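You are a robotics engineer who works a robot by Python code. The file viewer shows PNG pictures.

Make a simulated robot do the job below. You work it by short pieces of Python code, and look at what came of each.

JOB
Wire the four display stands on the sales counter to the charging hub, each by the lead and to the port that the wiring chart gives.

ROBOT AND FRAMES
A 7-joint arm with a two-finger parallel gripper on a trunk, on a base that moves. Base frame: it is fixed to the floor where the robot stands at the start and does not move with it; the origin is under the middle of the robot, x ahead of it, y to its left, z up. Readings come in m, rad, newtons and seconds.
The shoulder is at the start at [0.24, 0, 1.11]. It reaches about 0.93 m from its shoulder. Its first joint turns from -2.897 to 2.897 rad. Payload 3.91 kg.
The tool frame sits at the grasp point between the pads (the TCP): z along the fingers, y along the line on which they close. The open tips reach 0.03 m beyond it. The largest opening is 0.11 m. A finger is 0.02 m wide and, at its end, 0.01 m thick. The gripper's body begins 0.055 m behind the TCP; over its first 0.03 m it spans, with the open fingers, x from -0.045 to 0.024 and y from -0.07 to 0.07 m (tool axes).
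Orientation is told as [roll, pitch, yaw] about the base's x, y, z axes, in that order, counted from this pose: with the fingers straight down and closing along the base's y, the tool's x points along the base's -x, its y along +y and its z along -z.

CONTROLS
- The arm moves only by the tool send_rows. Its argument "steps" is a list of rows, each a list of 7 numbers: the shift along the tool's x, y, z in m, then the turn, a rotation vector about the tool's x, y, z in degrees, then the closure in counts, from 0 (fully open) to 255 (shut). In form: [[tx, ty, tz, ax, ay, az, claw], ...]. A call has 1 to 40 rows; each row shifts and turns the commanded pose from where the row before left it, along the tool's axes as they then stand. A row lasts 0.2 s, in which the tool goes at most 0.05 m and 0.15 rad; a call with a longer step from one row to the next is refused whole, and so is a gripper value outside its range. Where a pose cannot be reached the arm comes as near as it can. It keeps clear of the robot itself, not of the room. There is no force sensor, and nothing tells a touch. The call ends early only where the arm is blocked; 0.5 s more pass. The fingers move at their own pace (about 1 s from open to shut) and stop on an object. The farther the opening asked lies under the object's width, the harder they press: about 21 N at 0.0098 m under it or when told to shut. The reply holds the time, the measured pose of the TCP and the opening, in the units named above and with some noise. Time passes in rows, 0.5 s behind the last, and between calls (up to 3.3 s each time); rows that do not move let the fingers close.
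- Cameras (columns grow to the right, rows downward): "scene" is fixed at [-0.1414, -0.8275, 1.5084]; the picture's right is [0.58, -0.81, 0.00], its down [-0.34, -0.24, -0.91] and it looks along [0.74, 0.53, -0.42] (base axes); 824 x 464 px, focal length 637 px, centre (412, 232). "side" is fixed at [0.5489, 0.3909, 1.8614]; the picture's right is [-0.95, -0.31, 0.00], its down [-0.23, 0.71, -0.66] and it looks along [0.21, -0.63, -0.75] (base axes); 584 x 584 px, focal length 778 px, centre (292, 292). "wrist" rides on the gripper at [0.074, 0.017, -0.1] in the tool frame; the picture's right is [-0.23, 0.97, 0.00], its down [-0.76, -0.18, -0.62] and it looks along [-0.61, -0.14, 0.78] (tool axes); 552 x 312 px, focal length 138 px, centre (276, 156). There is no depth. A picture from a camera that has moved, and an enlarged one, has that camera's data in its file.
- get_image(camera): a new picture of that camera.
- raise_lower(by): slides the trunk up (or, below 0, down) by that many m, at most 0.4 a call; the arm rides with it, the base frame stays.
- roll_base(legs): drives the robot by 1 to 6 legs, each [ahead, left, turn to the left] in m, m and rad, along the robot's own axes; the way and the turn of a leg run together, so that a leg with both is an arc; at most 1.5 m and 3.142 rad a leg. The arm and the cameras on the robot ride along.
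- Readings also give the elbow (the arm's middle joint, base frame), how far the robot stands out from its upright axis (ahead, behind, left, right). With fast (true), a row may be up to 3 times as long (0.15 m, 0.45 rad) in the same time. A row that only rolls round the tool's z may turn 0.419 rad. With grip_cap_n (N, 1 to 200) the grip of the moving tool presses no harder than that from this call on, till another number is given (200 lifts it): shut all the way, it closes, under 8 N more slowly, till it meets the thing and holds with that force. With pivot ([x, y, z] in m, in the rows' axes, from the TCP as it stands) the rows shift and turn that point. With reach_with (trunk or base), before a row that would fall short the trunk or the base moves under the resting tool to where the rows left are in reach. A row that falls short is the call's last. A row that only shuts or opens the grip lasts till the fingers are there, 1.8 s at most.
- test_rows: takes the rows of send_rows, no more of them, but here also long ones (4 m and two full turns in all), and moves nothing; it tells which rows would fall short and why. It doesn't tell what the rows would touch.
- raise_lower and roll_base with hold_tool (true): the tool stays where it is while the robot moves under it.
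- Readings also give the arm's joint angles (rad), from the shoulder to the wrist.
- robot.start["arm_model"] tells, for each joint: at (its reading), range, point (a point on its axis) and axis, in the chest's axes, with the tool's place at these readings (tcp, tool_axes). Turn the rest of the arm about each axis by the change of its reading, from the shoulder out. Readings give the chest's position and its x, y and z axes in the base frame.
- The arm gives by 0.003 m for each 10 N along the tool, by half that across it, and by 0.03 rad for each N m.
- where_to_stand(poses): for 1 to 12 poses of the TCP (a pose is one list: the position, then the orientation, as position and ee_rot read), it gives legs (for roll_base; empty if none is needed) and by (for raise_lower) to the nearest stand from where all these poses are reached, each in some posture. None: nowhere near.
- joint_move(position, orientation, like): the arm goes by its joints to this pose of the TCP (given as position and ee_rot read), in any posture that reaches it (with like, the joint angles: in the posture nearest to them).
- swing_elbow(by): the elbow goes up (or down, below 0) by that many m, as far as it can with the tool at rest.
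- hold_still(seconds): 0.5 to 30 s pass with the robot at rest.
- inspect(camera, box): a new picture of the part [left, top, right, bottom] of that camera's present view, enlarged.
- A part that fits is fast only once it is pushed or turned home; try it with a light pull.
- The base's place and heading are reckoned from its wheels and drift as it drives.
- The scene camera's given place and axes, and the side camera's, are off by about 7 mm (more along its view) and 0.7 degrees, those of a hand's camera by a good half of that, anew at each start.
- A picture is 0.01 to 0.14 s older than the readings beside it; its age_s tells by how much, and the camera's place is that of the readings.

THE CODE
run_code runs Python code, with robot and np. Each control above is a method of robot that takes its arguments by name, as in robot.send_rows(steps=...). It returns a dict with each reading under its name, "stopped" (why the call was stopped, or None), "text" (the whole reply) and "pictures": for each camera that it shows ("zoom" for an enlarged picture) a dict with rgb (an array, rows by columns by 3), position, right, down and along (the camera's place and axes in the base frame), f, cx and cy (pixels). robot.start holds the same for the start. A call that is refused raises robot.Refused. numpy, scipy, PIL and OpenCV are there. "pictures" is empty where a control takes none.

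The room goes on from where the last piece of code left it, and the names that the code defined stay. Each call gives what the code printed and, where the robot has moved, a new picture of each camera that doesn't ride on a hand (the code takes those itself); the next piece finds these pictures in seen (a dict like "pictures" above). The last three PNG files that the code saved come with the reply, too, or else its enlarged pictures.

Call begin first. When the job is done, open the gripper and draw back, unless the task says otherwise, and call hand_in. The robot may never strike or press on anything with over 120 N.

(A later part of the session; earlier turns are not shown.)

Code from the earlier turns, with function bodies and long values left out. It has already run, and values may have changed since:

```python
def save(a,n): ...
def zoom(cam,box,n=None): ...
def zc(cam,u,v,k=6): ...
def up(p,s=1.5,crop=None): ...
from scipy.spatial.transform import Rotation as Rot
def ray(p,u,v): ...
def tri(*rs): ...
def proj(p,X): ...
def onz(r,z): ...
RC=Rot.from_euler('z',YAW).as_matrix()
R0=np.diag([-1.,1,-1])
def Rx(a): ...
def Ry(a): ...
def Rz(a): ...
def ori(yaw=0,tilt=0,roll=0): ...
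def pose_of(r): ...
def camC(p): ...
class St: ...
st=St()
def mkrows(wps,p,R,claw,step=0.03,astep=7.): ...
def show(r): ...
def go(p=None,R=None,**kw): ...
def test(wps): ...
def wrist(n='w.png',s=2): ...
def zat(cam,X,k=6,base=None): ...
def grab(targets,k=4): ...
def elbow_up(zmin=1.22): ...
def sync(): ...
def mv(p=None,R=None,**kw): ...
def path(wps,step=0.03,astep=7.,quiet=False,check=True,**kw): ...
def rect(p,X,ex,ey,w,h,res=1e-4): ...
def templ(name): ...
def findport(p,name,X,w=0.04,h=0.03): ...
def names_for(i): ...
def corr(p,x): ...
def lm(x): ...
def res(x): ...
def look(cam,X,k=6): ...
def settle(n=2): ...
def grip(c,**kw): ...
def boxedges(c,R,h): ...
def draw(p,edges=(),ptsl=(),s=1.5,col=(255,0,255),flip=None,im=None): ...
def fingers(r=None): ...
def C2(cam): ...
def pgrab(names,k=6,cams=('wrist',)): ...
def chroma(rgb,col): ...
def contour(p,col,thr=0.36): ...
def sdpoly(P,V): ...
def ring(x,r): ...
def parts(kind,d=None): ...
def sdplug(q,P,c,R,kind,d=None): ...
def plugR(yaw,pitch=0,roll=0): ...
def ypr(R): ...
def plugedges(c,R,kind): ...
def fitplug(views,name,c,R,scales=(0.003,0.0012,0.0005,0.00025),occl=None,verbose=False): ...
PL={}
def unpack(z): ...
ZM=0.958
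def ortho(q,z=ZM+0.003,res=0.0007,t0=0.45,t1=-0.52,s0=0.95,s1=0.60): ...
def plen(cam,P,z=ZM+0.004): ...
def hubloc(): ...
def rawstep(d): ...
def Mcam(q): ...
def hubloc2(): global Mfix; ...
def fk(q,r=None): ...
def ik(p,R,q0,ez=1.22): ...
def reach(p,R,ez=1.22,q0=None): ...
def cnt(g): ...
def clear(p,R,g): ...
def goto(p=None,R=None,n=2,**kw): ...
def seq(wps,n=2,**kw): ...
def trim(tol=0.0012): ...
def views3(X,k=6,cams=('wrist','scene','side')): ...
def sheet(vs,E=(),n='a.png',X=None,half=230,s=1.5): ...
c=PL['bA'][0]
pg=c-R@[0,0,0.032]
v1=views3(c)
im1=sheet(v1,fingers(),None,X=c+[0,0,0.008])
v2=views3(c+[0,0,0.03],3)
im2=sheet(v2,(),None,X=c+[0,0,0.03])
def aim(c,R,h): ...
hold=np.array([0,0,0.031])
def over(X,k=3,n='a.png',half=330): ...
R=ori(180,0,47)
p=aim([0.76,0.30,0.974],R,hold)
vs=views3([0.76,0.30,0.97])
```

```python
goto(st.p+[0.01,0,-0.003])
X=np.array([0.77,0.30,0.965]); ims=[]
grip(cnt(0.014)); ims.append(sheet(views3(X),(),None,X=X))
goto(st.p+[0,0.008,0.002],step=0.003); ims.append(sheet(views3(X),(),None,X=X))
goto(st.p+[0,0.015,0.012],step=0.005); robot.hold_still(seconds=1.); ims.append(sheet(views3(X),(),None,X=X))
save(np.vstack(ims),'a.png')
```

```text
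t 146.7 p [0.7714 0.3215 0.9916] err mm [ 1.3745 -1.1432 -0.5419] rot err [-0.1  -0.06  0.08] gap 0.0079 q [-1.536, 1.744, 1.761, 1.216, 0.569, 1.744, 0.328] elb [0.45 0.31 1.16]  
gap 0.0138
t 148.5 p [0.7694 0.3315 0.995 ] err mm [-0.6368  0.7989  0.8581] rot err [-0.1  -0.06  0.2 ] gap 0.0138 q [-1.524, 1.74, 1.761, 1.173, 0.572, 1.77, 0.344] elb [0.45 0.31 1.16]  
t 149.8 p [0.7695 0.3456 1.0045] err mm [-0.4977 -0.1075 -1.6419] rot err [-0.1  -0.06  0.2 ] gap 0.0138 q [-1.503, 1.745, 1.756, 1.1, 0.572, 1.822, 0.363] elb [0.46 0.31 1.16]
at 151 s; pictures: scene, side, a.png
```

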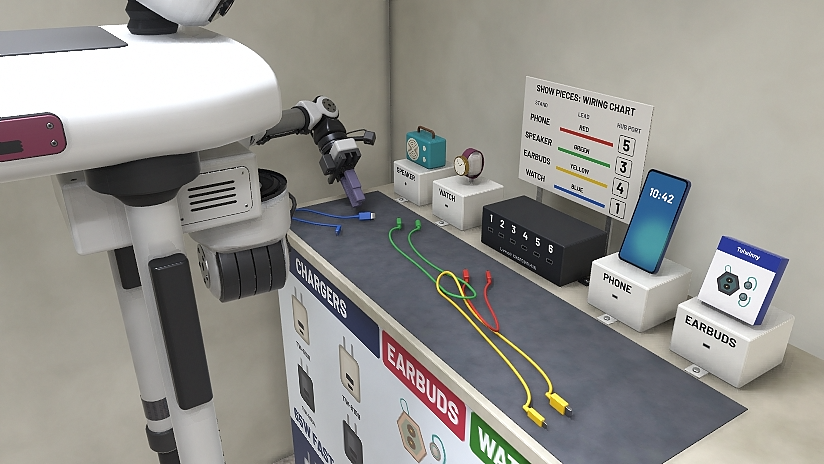

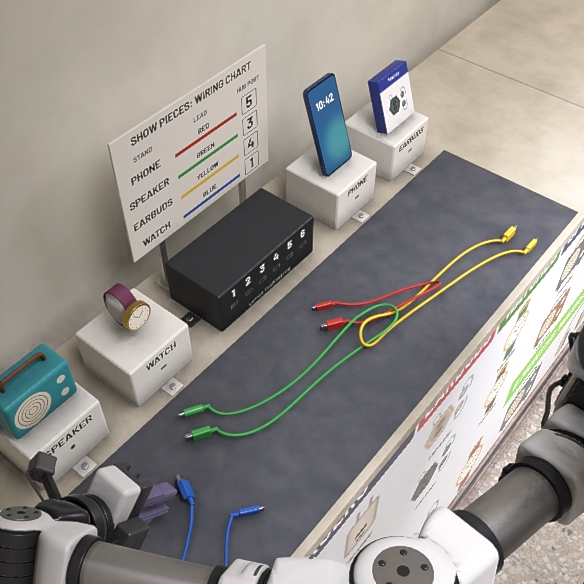

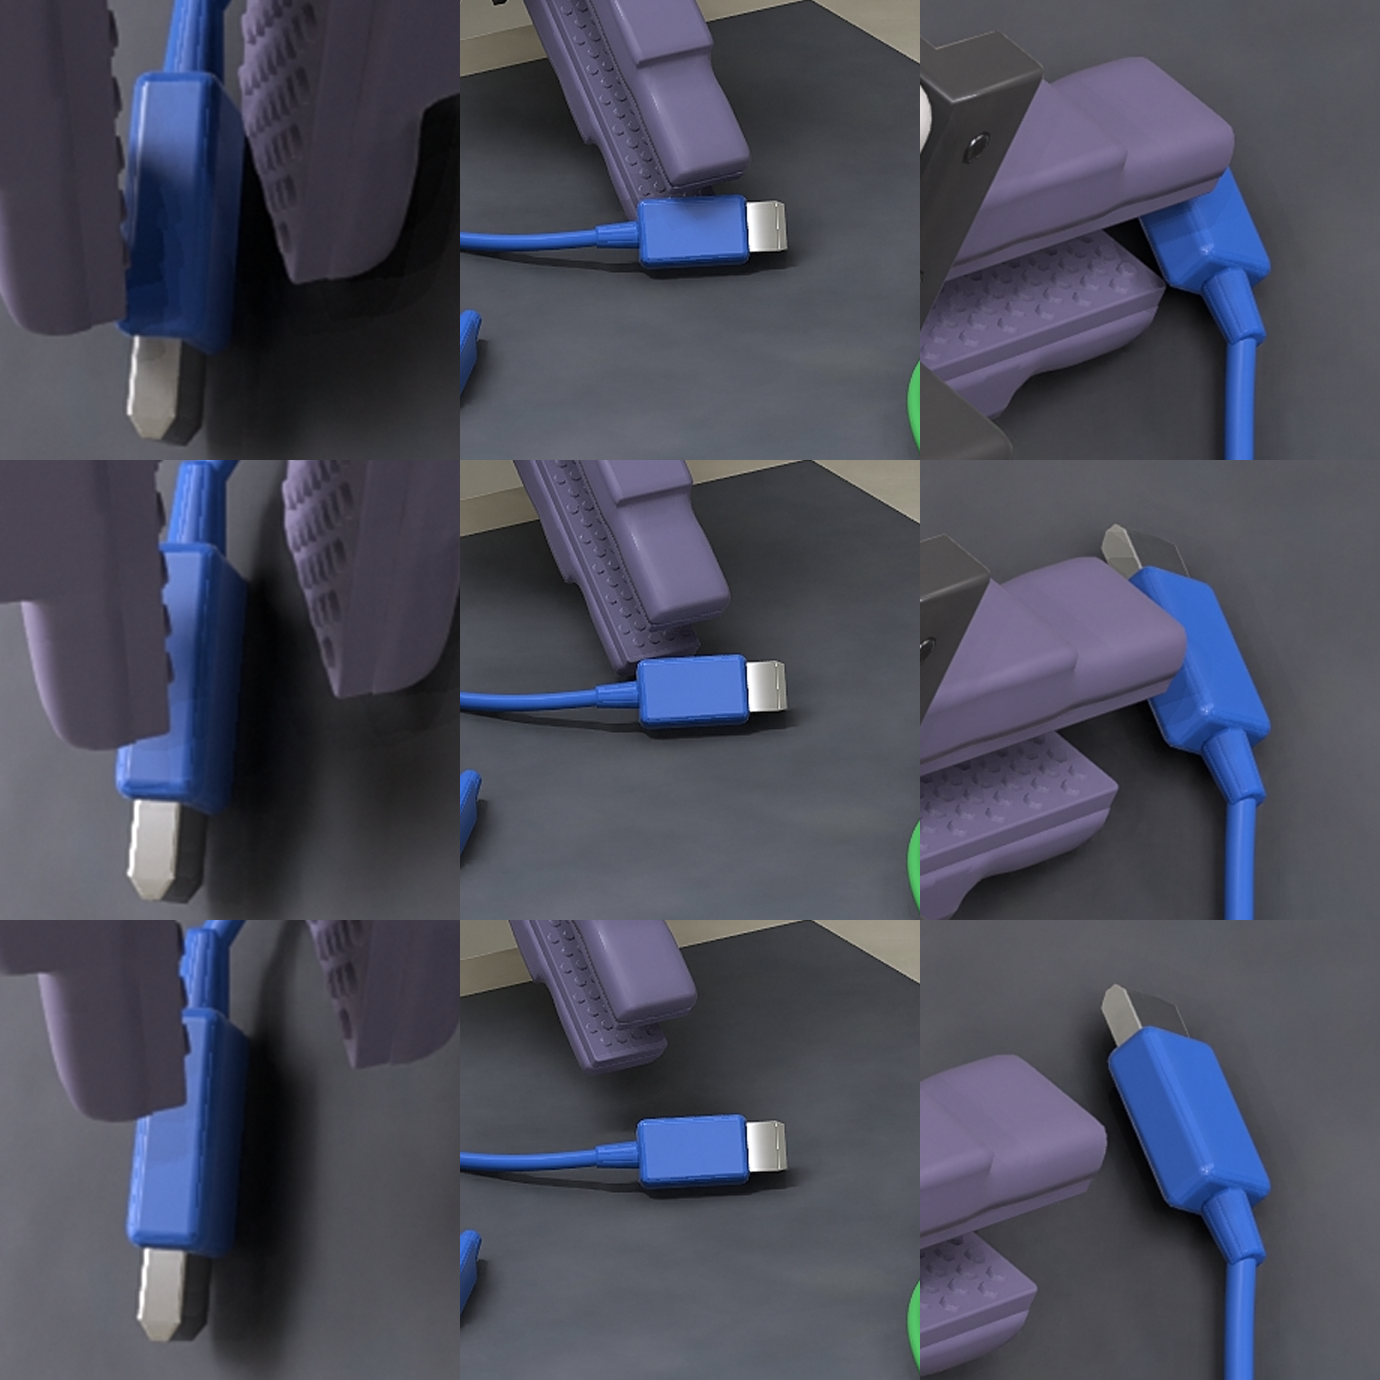

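```python
R=ori(150,0,10)
seq([(st.p+[0,0.01,0.03],None),([0.76,0.28,1.08],R),([0.72,0.15,1.06],ori(60,0))]); elbow_up(); grip(cnt(0.06))
def locate(name,c0,yaws,rolls=(0,45,90,135),cams=('wrist','scene','side'),pitch=0,vs=None,prn=True):
    vs=vs or views3(c0,6,cams); best=None
    for y in np.atleast_1d(yaws):
        for ro in rolls:
            c,R,inl=fitplug(vs,name,c0,plugR(y,pitch,ro))
            if best is None or sum(inl)>sum(best[2]): best=(c,R,inl)
    PL[name]=best[:2]
    if prn: print(name,best[0],ypr(best[1]).round(1),best[2])
    return sheet(vs,plugedges(*best[:2],name[1]),None,X=best[0],half=180)
a=locate('bA',[0.768,0.296,0.967],0); b=locate('bC',[0.69,0.265,0.965],-120)
save(np.vstack([a,b]),'a.png'); w=wrist()
```

```text
t 155.7 p [0.7204 0.1474 1.0609] err mm [ 0.3925 -2.568   0.9   ] rot err [ 0.32  0.21 -0.3 ] gap 0.0138 q [-1.649, 1.789, 1.232, 2.155, 1.199, 1.726, 1.529] elb [0.41 0.31 1.2 ]  
gap 0.0599
bA [0.7671 0.2947 0.9678] [-24.7  -0.6  60.4] [0, 80, 173]
bC [0.6886 0.2656 0.965 ] [-127.2    0.5  -85.3] [16, 35, 209]
at 158 s; pictures: scene, side, a.png, w.png
```

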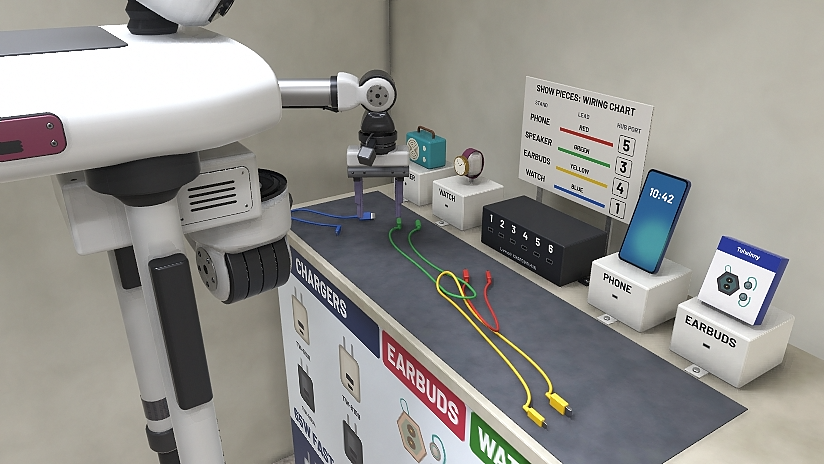

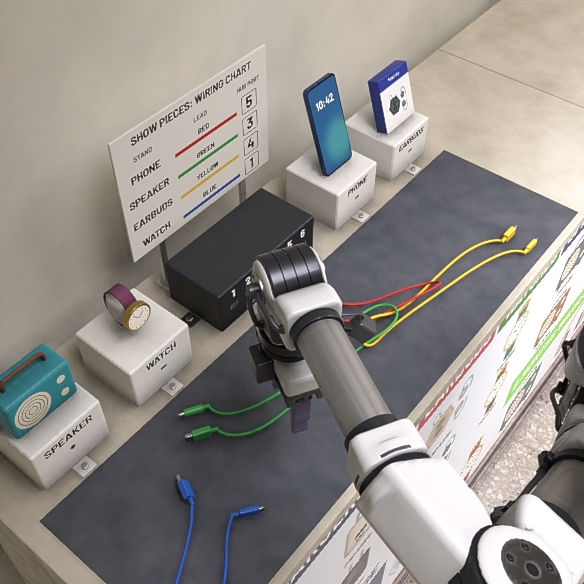

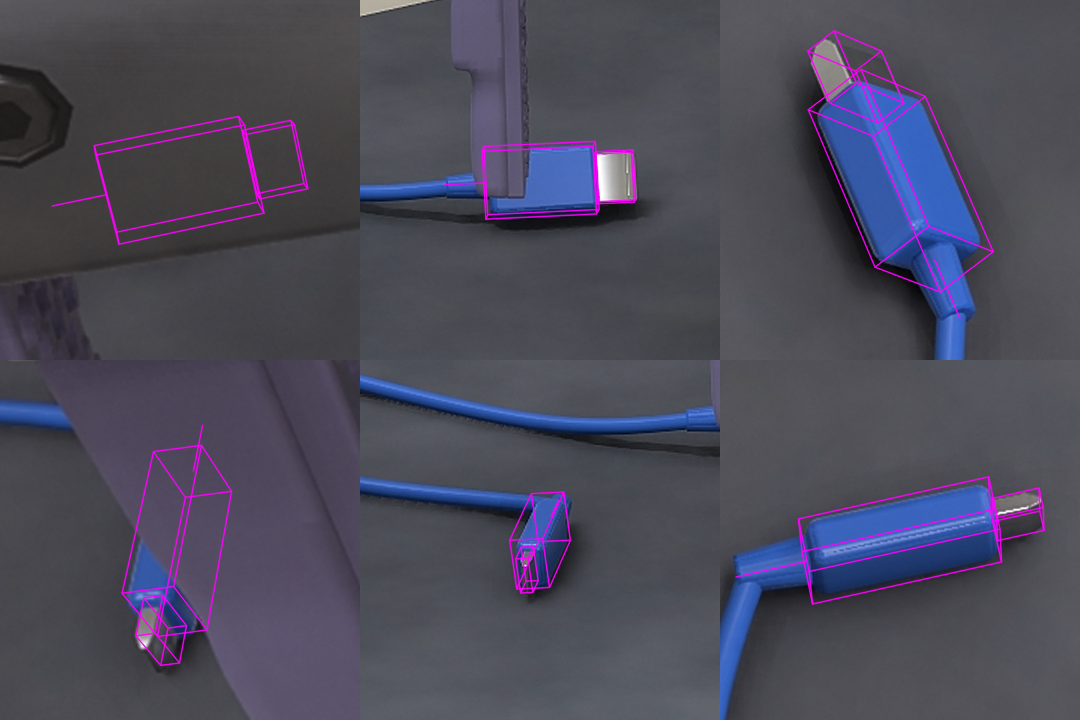

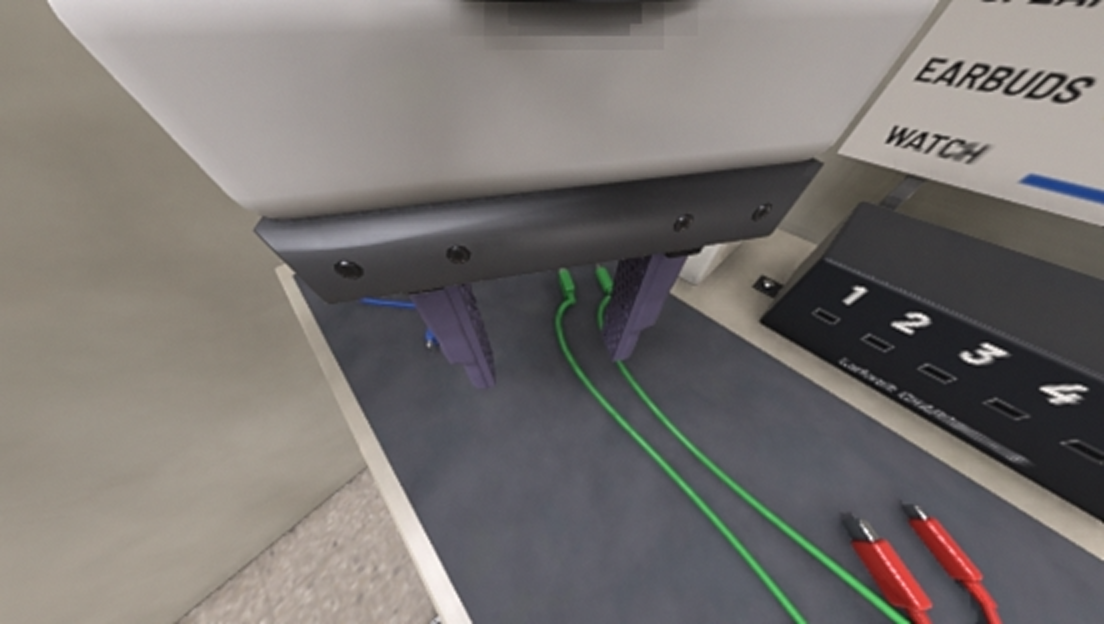

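```python
c,Rp=PL['bA']; yaw=ypr(Rp)[0]; left=Rz(yaw)[:,1]
R=ori(yaw+90,0); tipv=np.array([0,0,0.03])
grip(255)
piv=np.array([c[0],c[1],ZM])
goto(aim(piv+[0,0,0.035],R,tipv),R); trim()
wps=[(aim(piv+[0,0,0.0175],R,tipv),R,0.006)]
for a in (15,30,45,60):
    wps.append((aim(piv+left*0.0184*np.sin(np.radians(a))+[0,0,0.0184*np.cos(np.radians(a))-0.001],R,tipv)-left*0.003*a/60,R,0.003))
seq(wps)
X=np.array([0.73,0.29,0.965]); im1=over(X,5,None)
goto(st.p+[0,0,0.004],step=0.002); goto(st.p+[0,0,0.04],step=0.01); st.last=robot.hold_still(seconds=1.)
im2=over(X,5,None); save(np.vstack([im1,im2]),'a.png')
```

```text
gap 0.0
t 160.5 p [0.7661 0.2932 1.0218] err mm [-0.9624 -1.4265 -1.2   ] rot err [-0.18  0.15  0.04] gap 0.0 q [-1.651, 1.826, 1.48, 1.778, 1.299, 1.607, 1.862] elb [0.4  0.31 1.21]  
t 161.1 p [0.7661 0.2945 1.0211] err mm [-0.9275 -0.1269 -1.9   ] rot err [-0.08  0.1   0.16] gap 0.0 q [-1.649, 1.827, 1.48, 1.772, 1.299, 1.609, 1.866] elb [0.41 0.31 1.2 ]  
t 163.8 p [0.7728 0.3072 0.9973] err mm [0.3574 0.78   1.1   ] rot err [ 0.34 -0.09 -0.01] gap 0.0 q [-1.634, 1.794, 1.524, 1.747, 1.347, 1.576, 1.887] elb [0.41 0.31 1.19]  
t 164.7 p [0.7744 0.3069 1.0012] err mm [1.9515 0.5372 1.    ] rot err [ 0.34 -0.09  0.1 ] gap 0.0 q [-1.634, 1.798, 1.52, 1.745, 1.344, 1.58, 1.887] elb [0.41 0.31 1.19]  
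t 166.0 p [0.7738 0.304  1.0409] err mm [ 1.358 -2.371  0.7  ] rot err [ 0.34 -0.09  0.1 ] gap 0.0 q [-1.63, 1.847, 1.461, 1.712, 1.288, 1.634, 1.897] elb [0.41 0.31 1.21]
at 167 s; pictures: scene, side, a.png
```

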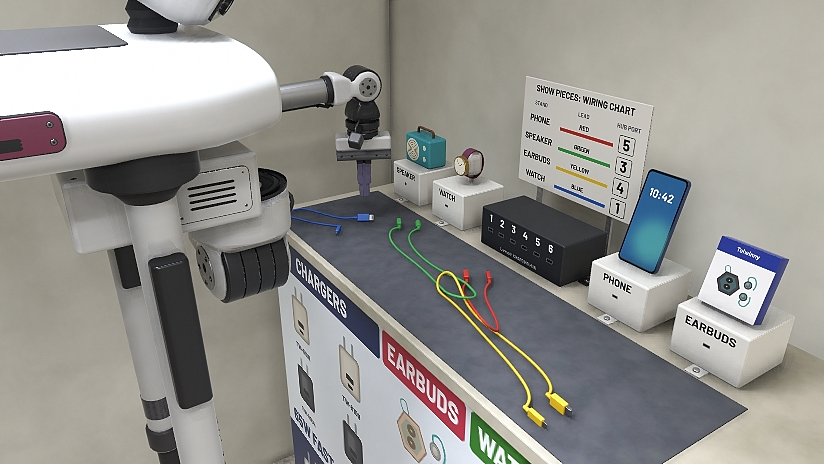

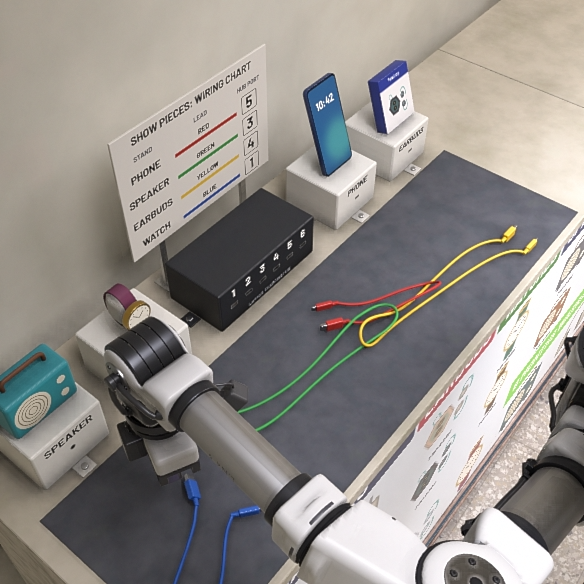

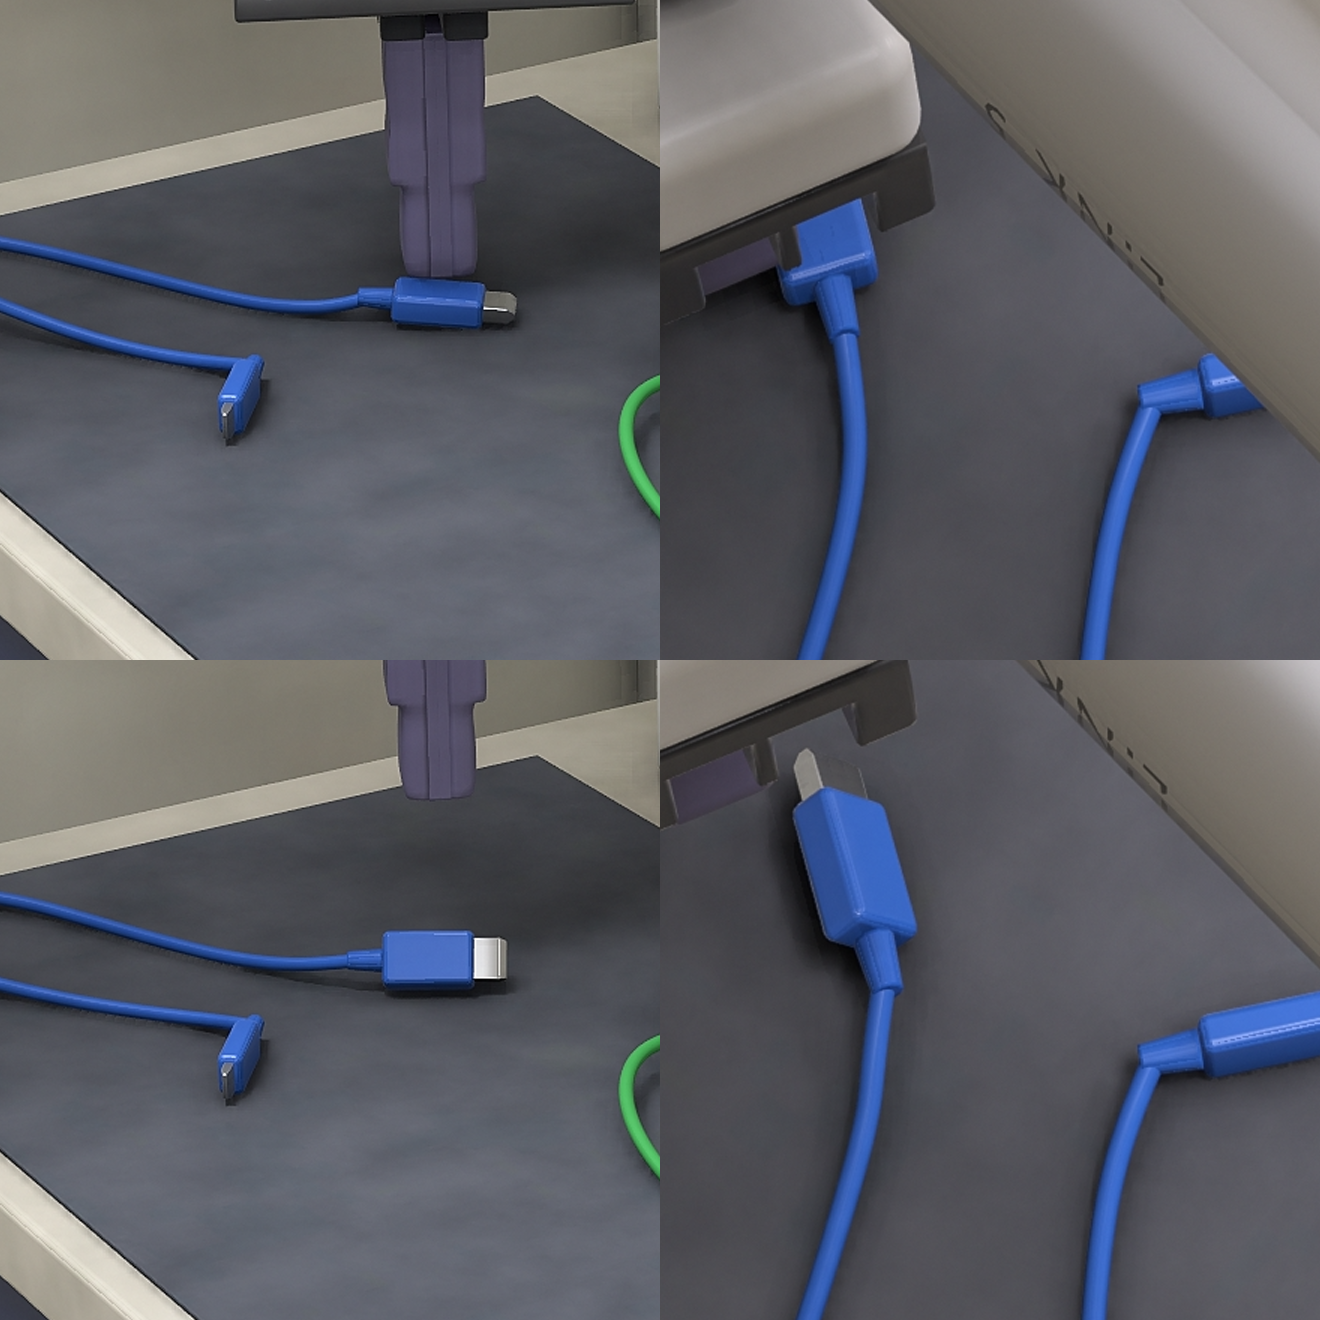

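```python
grip(cnt(0.05)); goto([0.74,0.26,1.05],ori(100,0))
a=locate('bA',[0.767,0.292,0.967],-20,(60,))
c,Rp=PL['bA']; y,_,ro=ypr(Rp)
R=ori(y+180,0,90-ro); pg=c-R@[0,0,0.030]; print(clear(pg,R,0.017))
grip(cnt(0.017)); goto(pg-R[:,2]*0.025,R); trim(); goto(pg,R,step=0.01); grip(255)
goto(st.p+[0,0,0.05],step=0.015)
ims=[]
R=ori(140,0,0)
for p in ([0.76,0.22,1.13],[0.74,0.22,1.22],[0.72,0.22,1.32]):
    goto(aim(p,R,hold),R,step=0.02); q=look('scene',[p[0]-0.03,p[1],p[2]/2+0.48],2); ims.append(q['rgb'][:,200:650])
save(np.hstack(ims),'a.png')
```

```text
gap 0.0507
t 169.7 p [0.7417 0.2613 1.0504] err mm [1.6505 1.3034 0.4   ] rot err [ 0.05 -0.28 -0.19] gap 0.0507 q [-1.726, 1.916, 1.426, 1.901, 1.203, 1.585, 1.199] elb [0.38 0.3  1.23]  
bA [0.7605 0.2898 0.9678] [-32.2  -0.5  58.1] [13, 86, 172]
[  0.   50.2 108.4]
gap 0.0164
t 173.4 p [0.7787 0.3154 1.0139] err mm [ 2.6829  1.0309 -0.5987] rot err [ 0.2  -0.06 -0.07] gap 0.0164 q [-1.405, 1.827, 1.717, 1.232, 0.869, 1.901, 0.709] elb [0.49 0.3  1.2 ]  
t 174.0 p [0.7767 0.3135 1.0139] err mm [ 0.746  -0.8948 -0.5987] rot err [ 0.28 -0.04 -0.24] gap 0.0164 q [-1.412, 1.831, 1.714, 1.244, 0.867, 1.899, 0.705] elb [0.49 0.3  1.2 ]  
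t 175.1 p [0.7676 0.3049 0.9926] err mm [-1.2965  1.6439 -0.6852] rot err [ 0.28 -0.04 -0.12] gap 0.0164 q [-1.452, 1.81, 1.723, 1.33, 0.878, 1.847, 0.677] elb [0.48 0.31 1.19]  
gap 0.0079
t 177.2 p [0.7673 0.3014 1.0453] err mm [-1.5809 -1.7881  2.0148] rot err [ 0.28 -0.04 -0.12] gap 0.0079 q [-1.449, 1.869, 1.67, 1.299, 0.829, 1.92, 0.66] elb [0.48 0.3  1.21]  
t 179.4 p [0.7605 0.2191 1.1634] err mm [ 0.5103 -0.94    2.4   ] rot err [-0.1   0.24  0.09] gap 0.0079 q [-1.597, 1.962, 1.197, 1.758, 1.1, 1.838, 0.4] elb [0.42 0.29 1.26]  
would fall short: row 4, 5 (row 4: the arm would meet the robot's body; short by 0.008 m and 0.0 rad; another posture of the arm reaches the last pose; with reach_with the robot looks for a place from which the rows are in reach)
Traceback (most recent call last):
  File "code33", line 10, in <module>
    goto(aim(p,R,hold),R,step=0.02); q=look('scene',[p[0]-0.03,p[1],p[2]/2+0.48],2); ims.append(q['rgb'][:,200:650])
    ~~~~^^^^^^^^^^^^^^^^^^^^^^^^^^^
  File "code26", line 10, in goto
    return seq([(p,R)],n,**kw)
  File "code26", line 15, in seq
    return path(list(wps)+[(p,R)]*n,**kw)
  File "code13", line 6, in path
    print(t['text']); raise RuntimeError('not in reach')
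                      ^^^^^^^^^^^^^^^^^^^^^^^^^^^^^^^^^^
RuntimeError: not in reach
at 179 s; pictures: scene, side, 427_zoom.png, 428_zoom.png, 441_zoom.png
```

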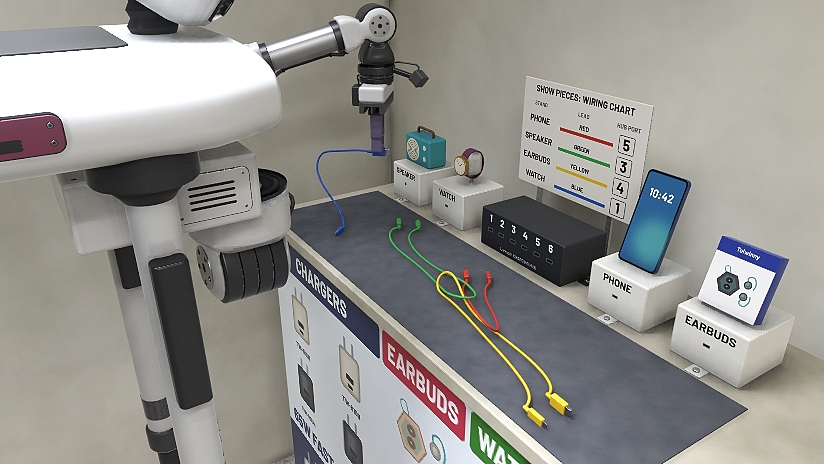

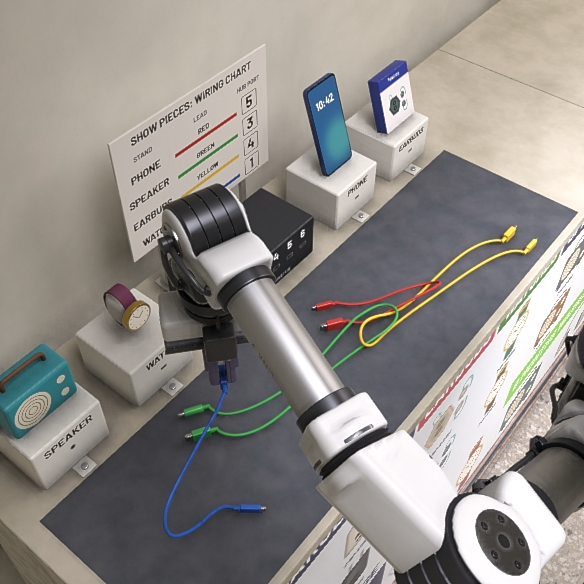

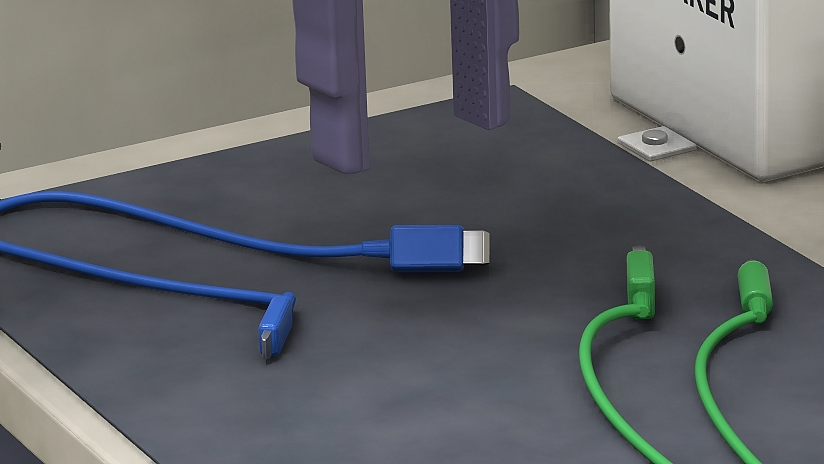

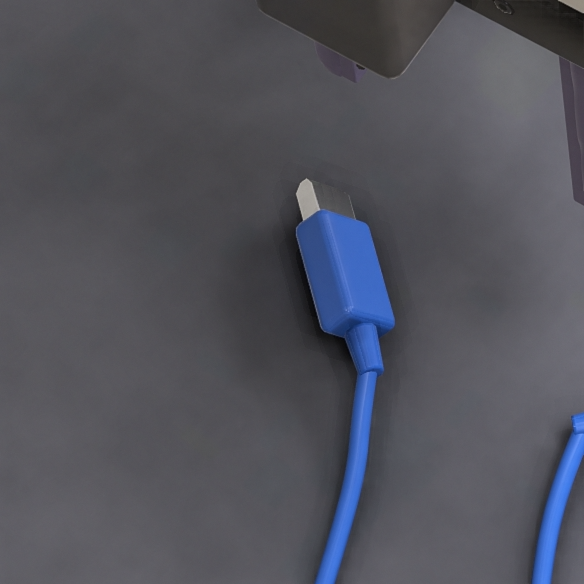

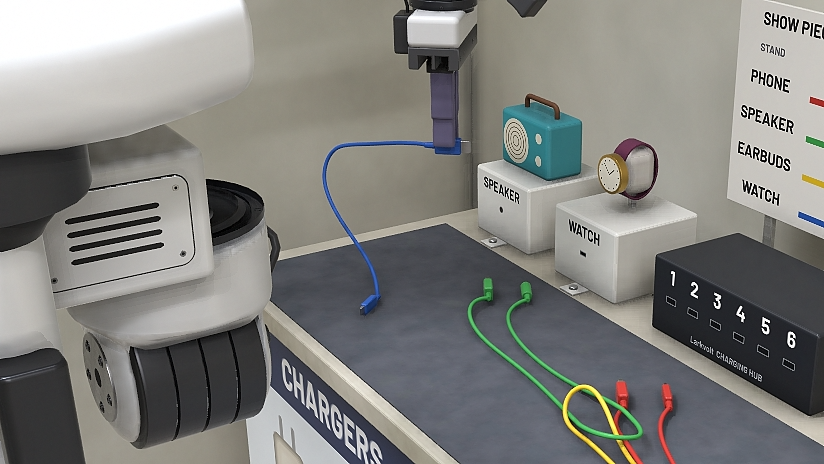

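```python
ims=[]
a=locate('bC',[0.69,0.265,0.965],(-120,-100),cams=('scene','side')); save(a,'b.png')
R=ori(140,0,0)
for p in ([0.79,0.24,1.19],[0.81,0.26,1.25],[0.81,0.28,1.30]):
    try: goto(aim(p,R,hold),R,step=0.015)
    except RuntimeError: break
    st.last=robot.hold_still(seconds=1.)
    q=look('scene',[p[0]-0.05,p[1],p[2]/2+0.48],2); ims.append(q['rgb'][:,200:650])
save(np.hstack(ims),'a.png')
```

```text
bC [0.69   0.2614 0.9644] [-141.3   -0.8  -85.5] [28, 186]
t 180.9 p [0.7893 0.2398 1.222 ] err mm [-0.7239 -0.2032  1.    ] rot err [0.12 0.05 0.2 ] gap 0.0079 q [-1.45, 1.967, 1.131, 1.503, 1.168, 2.002, 0.469] elb [0.47 0.28 1.26]  
would fall short: row 1, 2, 3, 4, 5 (row 1: the arm would meet the robot's body; short by 0.004 m and 0.0 rad; another posture of the arm reaches the last pose; with reach_with the robot looks for a place from which the rows are in reach)
at 182 s; pictures: scene, side, b.png, a.png
```

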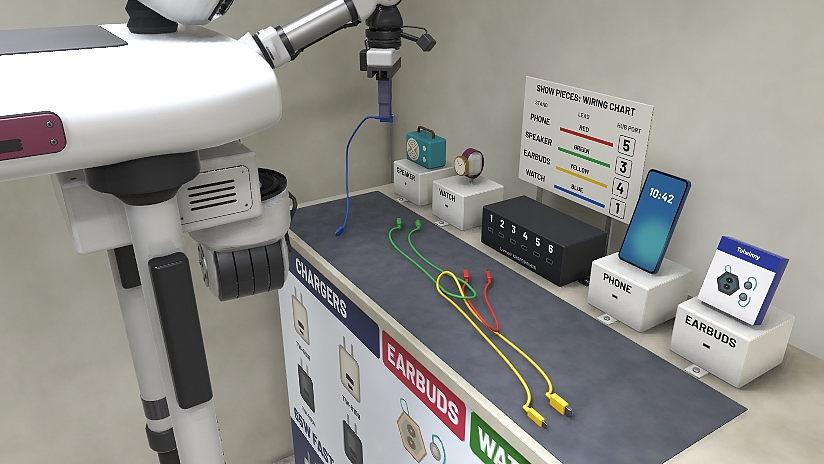

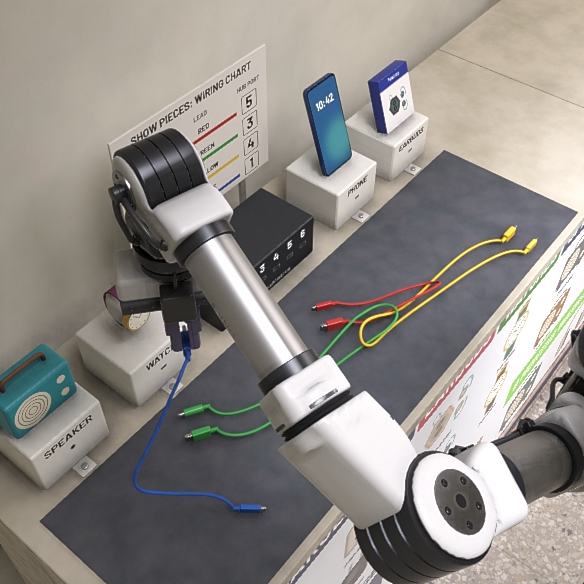

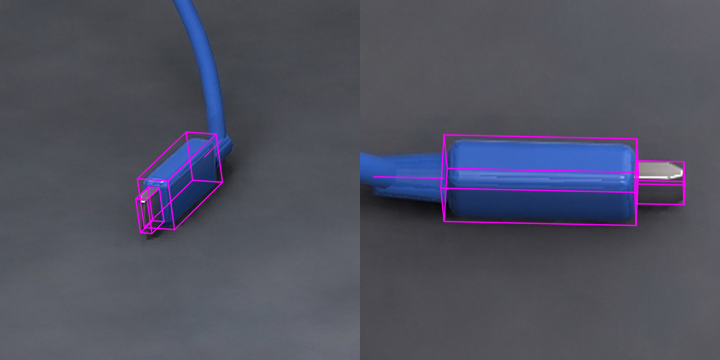

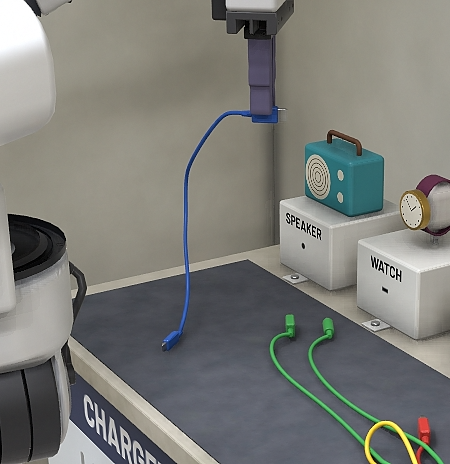

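```python
ims=[]
R=ori(180,-55,0)
for p in ([0.79,0.24,1.21],[0.76,0.25,1.29],[0.76,0.25,1.35]):
    try: goto(aim(p,R,hold),R,step=0.015,astep=5)
    except RuntimeError: break
    st.last=robot.hold_still(seconds=1.5)
    q=look('scene',[p[0]-0.05,p[1],p[2]/2+0.48],1.6); ims.append(q['rgb'][:,200:650])
save(np.hstack(ims),'a.png'); w=wrist()
```

```text
t 185.4 p [0.7627 0.2393 1.2287] err mm [-1.9301 -0.7062  0.9191] rot err [ 0.07 -0.06 -0.17] gap 0.0079 q [-1.894, 1.576, 0.864, 2.119, 1.45, 1.239, -0.305] elb [0.31 0.31 1.13]  
t 188.6 p [0.7334 0.2497 1.3081] err mm [-1.253  -0.2554  0.3191] rot err [ 0.07 -0.   -0.17] gap 0.0079 q [-1.894, 1.686, 0.716, 1.963, 1.297, 1.349, -0.248] elb [0.31 0.3  1.18]  
t 191.4 p [0.7355 0.2512 1.368 ] err mm [0.8638 1.2038 0.2191] rot err [-0.   -0.   -0.15] gap 0.0079 q [-1.847, 1.801, 0.658, 1.801, 1.236, 1.41, -0.22] elb [0.33 0.3  1.22]
at 194 s; pictures: scene, side, a.png, w.png
```

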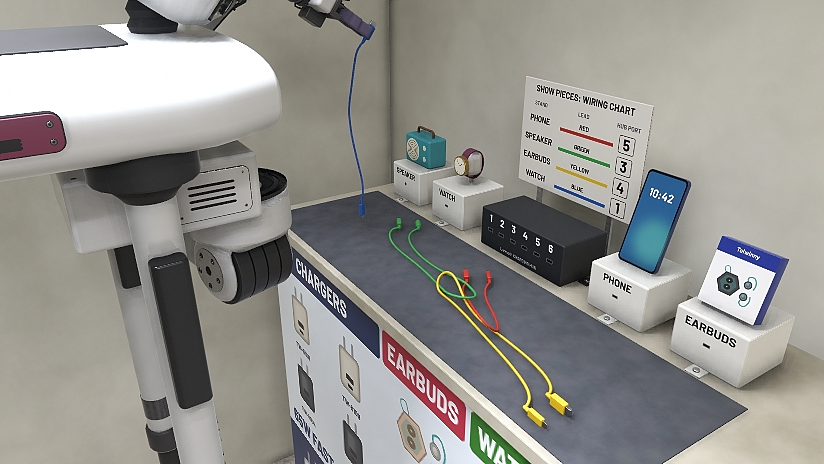

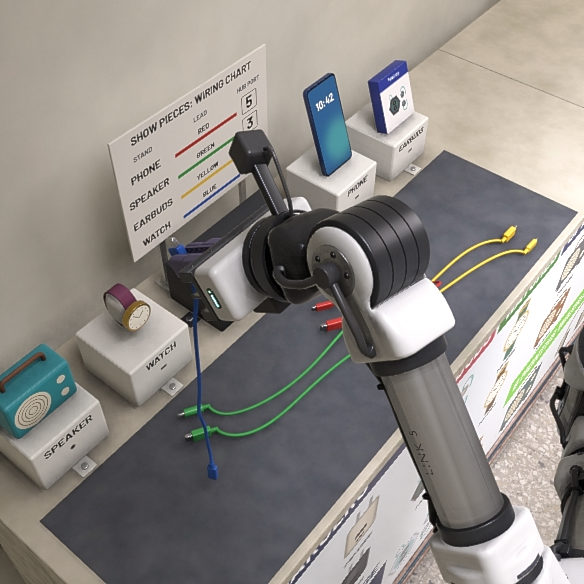

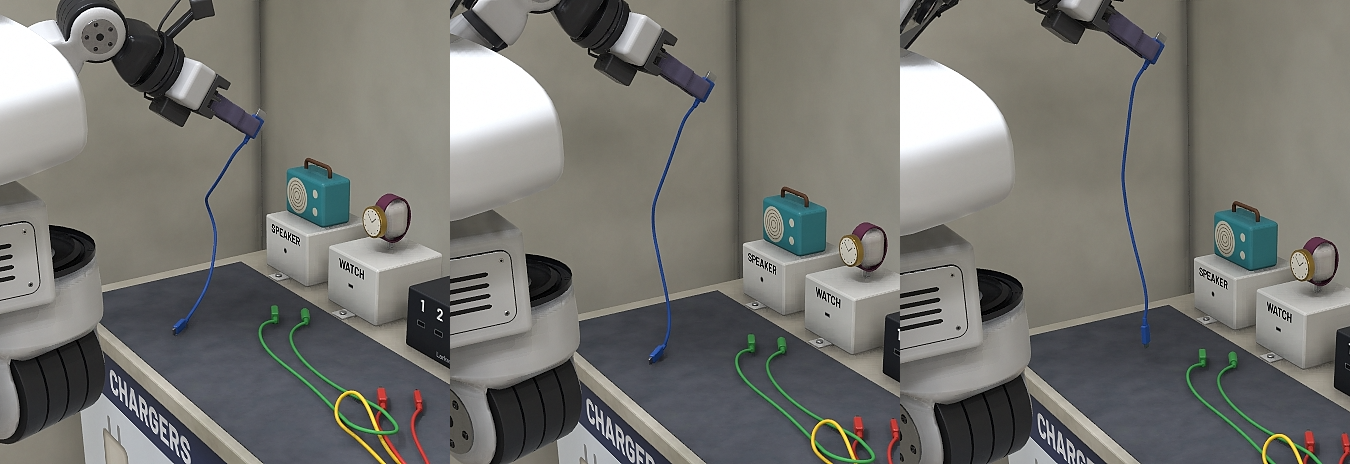

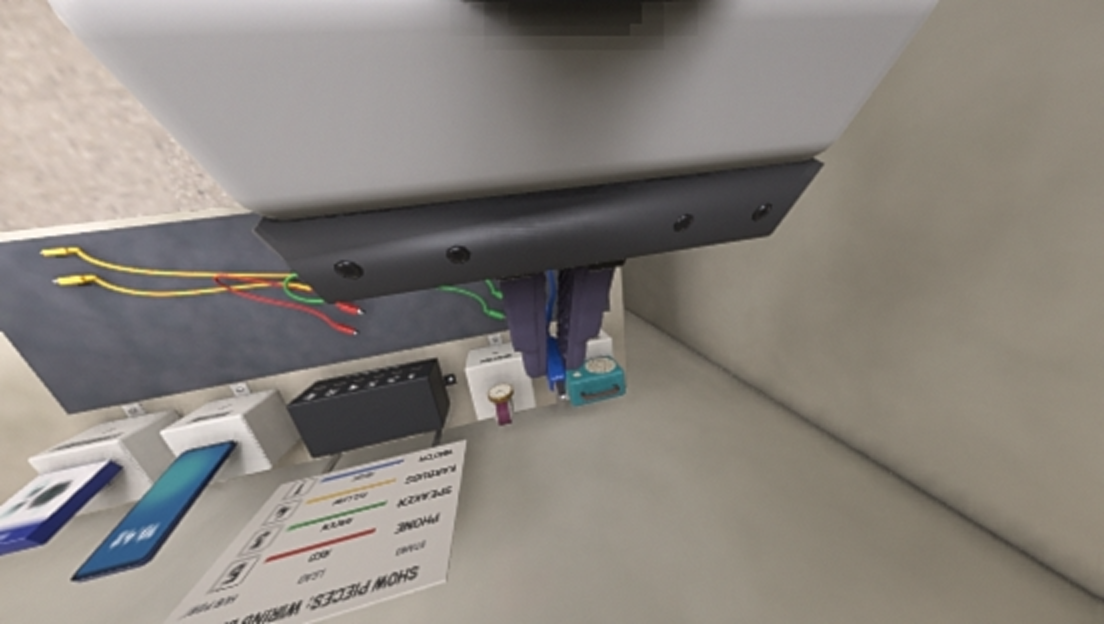

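```python
def tri2(a,b): return tri(ray(C2('scene'),*a),ray(C2('side'),*b))
c0,e=tri2((362,208),(212,470)); print(c0,e)
vs=[look(c,c0,6) for c in('scene','side')]
a=locate('bC',c0,(0,45,90,135),(0,),pitch=-85,vs=vs); print(PL['bC'][1]); save(a,'a.png')
```

```text
[0.7464 0.266  1.0014] [0.0005, 0.0005]
bC [0.7428 0.2654 0.9983] [ 22.2 -88.3  77.7] [104, 90]
[[ 0.0277 -0.8243 -0.5654]
 [ 0.0113 -0.5654  0.8248]
 [-0.9996 -0.0293 -0.0064]]
at 194 s; pictures: a.png
```

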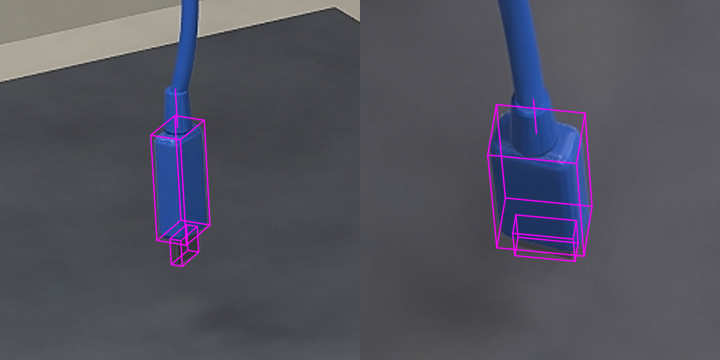

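```python
def Rfrom(x,y):
    x=np.array(x,float)/np.linalg.norm(x); y=np.array(y,float); y-=x*(x@y); y/=np.linalg.norm(y); return np.stack([x,y,np.cross(x,y)],1)
R1=Rz(-25)@ori(180,-55,0)
print(R1, ori(270,0,-38))
q=np.array(st.last['joint angles'])
for p,R in [([0.74,0.10,1.36],R1),([0.74,0.03,1.36],R1),([0.72,0.03,1.36],R1),([0.67,0.37,0.975],ori(270,0,-38)),([0.67,0.37,0.975],ori(270,0,45))]:
    q=reach(aim(p,R,hold),R,q0=q)
t=test([(aim([0.74,0.05,1.36],R1,hold),R1)])
```

```text
[[ 0.5198 -0.4226  0.7424]
 [-0.2424 -0.9063 -0.3462]
 [ 0.8192  0.     -0.5736]] [[ 0.      0.788  -0.6157]
 [ 1.     -0.      0.    ]
 [ 0.     -0.6157 -0.788 ]]
q [-1.72  1.79  0.53  1.92  0.98  1.42 -0.16] err 0.0 elb [0.37 0.31 1.22]
q [-1.51  1.79  0.43  2.02  1.12  1.51 -0.43] err 0.0 elb [0.43 0.31 1.22]
q [-1.56  1.78  0.4   2.04  1.07  1.51 -0.43] err 0.0 elb [0.41 0.31 1.22]
q [-1.47  1.92  1.85  1.46  1.25  2.01 -1.45] err 0.0 elb [0.47 0.3  1.23]
q [-2.36  1.89  1.67  2.09  0.95  0.61 -1.01] err 0.0 elb [0.18 0.23 1.22]
4 every row is in reach
at 194 s; pictures: scene, side
```

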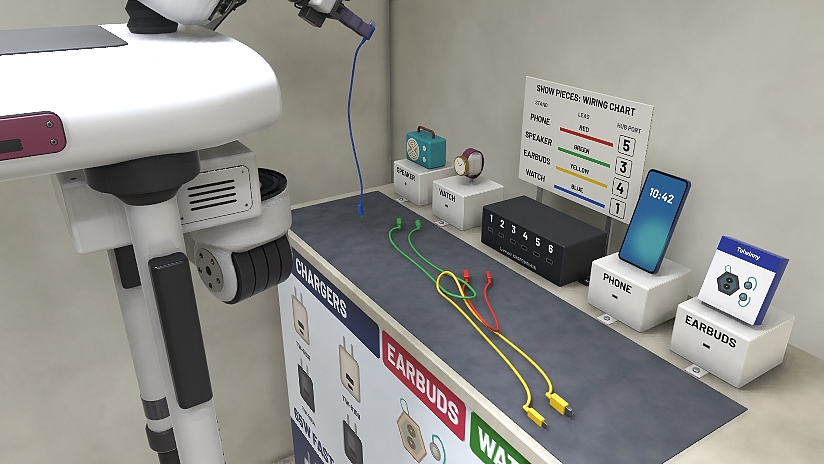

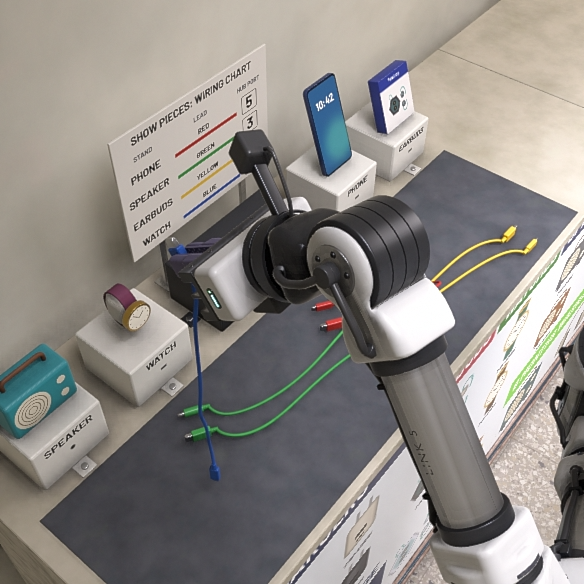

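```python
ODO=np.zeros(3); CTR=np.array([0.8,0.1,0])
def odoR(): return Rz(np.degrees(ODO[2]))@RC.T
def toC(p): return Rz(np.degrees(ODO[2]))@(RC.T@np.array(p,float)-CTR)+CTR+[ODO[0],ODO[1],0]
def pose_of(r): return toC(r['position']), odoR()@Rot.from_euler('xyz',r['ee_rot']).as_matrix()@R0
def camC(p):
    q=dict(p); fixed=min(np.linalg.norm(np.array(p['position'])-robot.start['pictures'][c]['position']) for c in('scene','side'))<0.002
    q['position']=RC.T@np.array(p['position']) if fixed else toC(p['position'])
    for k in('right','down','along'): q[k]=(RC.T if fixed else odoR())@np.array(p[k])
    return q
_fk=fk
def fk(q,r=None):
    p,R,P=_fk(q,r); return toC(RC@p),odoR()@RC@R,[toC(RC@v) for v in P]
r=robot.roll_base(legs=[[-0.12,0.14,0]],hold_tool=True); st.last=r; print(r['text']); show(r); sync(); print(fk(r['joint angles'])[2][1])
```

```text
t: 197.2
position: [0.7776, -0.0293, 1.3696]
ee_rot: [-0.001, 0.959, 2.772]
finger_gap: 0.0079
joint angles: [-1.721, 1.927, 0.738, 1.848, 1.302, 1.309, -0.424]
elbow: [0.4177, 0.2282, 1.2608]
trunk travel left (down, up): [-0.626, 0.057]
robot x, y, heading: [0.1032, -0.0021, -0.358]
stands out: [0.672, 0.34, 0.402, 0.34]
chest position: [0.2335, -0.049, 1.1098]
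chest axes: [[0.9351, -0.3544, 0.0003], [0.3544, 0.9351, -0.0002], [-0.0002, 0.0002, 1.0]]
cut short: leg 1
t 197.2 p [0.7361 0.2524 1.3696] err mm [1.4731 2.4033 1.8191] rot err [ 0.03  0.05 -0.04] gap 0.0079 q [-1.721, 1.927, 0.738, 1.848, 1.302, 1.309, -0.424] elb [0.31 0.36 1.26]  
[0.3355 0.0389 1.1098]
at 197 s; pictures: scene, side
```

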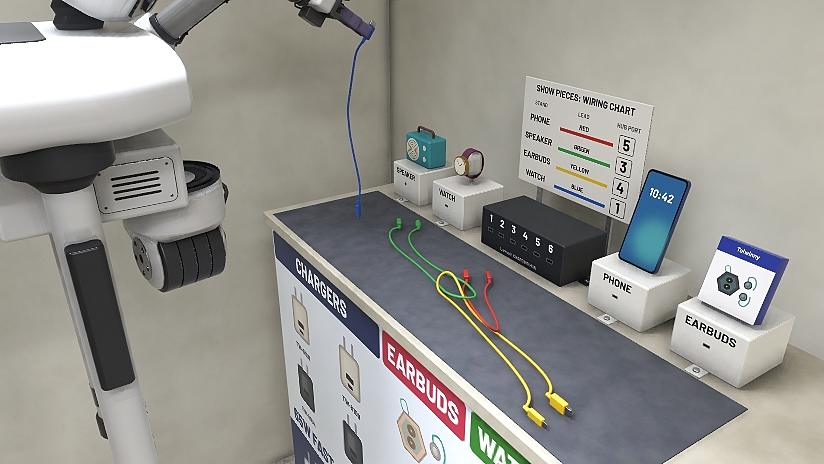

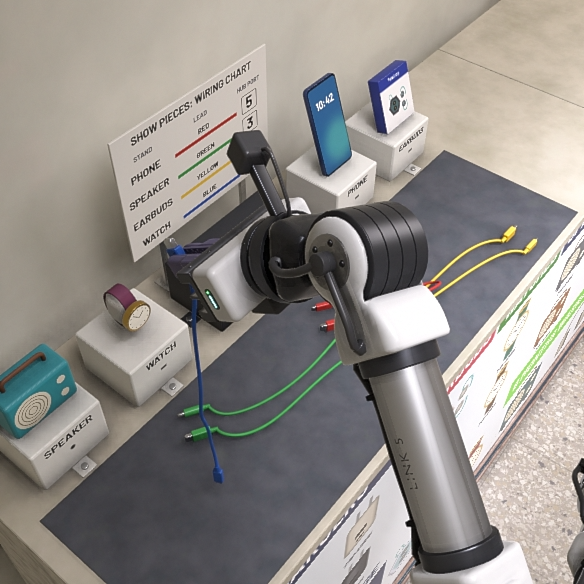

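```python
r=robot.roll_base(legs=[[-0.055,0.06,0]]); st.last=r; print(r['text']); sync(); print(fk(r['joint angles'])[2][1])
q=np.array(st.last['joint angles'])
for p,R in [([0.73,0.39,1.35],ori(180,-55,0)),([0.70,0.05,0.975],ori(90,0,-47))]:
    q=reach(aim(p,R,hold),R,q0=q)
R=ori(175,-55,0); goto(aim([0.72,0.385,1.345],R,hold),R,step=0.01); st.last=robot.hold_still(seconds=3.)
c0=np.array([0.703,0.40,0.993])
vs=[look(c,c0,4) for c in('scene','side')]; sheet(vs,(),'a.png',X=c0)
```

```text
t: 198.7
position: [0.7465, 0.0501, 1.3667]
ee_rot: [-0.001, 0.96, 2.774]
finger_gap: 0.0079
joint angles: [-1.721, 1.927, 0.737, 1.848, 1.302, 1.309, -0.424]
elbow: [0.3878, 0.3079, 1.2595]
trunk travel left (down, up): [-0.626, 0.057]
robot x, y, heading: [0.072, 0.0756, -0.358]
stands out: [0.672, 0.34, 0.403, 0.34]
chest position: [0.2016, 0.027, 1.1108]
chest axes: [[0.9363, -0.3511, 0.0003], [0.3511, 0.9363, -0.0004], [-0.0001, 0.0005, 1.0]]
[0.2784 0.0986 1.1108]
q [-1.58  1.81  0.72  1.65  1.43  1.43 -0.25] err 0.0 elb [0.3  0.44 1.22]
q [-1.1   1.88  1.55  2.57  2.2   1.31 -0.09] err 1.307 elb [0.46 0.39 1.22]
t 201.3 p [0.6935 0.3854 1.3659] err mm [-1.215  -1.8289  3.1191] rot err [0.04 0.05 0.43] gap 0.0079 q [-1.667, 1.85, 0.777, 1.655, 1.272, 1.346, -0.145] elb [0.27 0.44 1.24]
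at 204 s; pictures: scene, side, a.png
```

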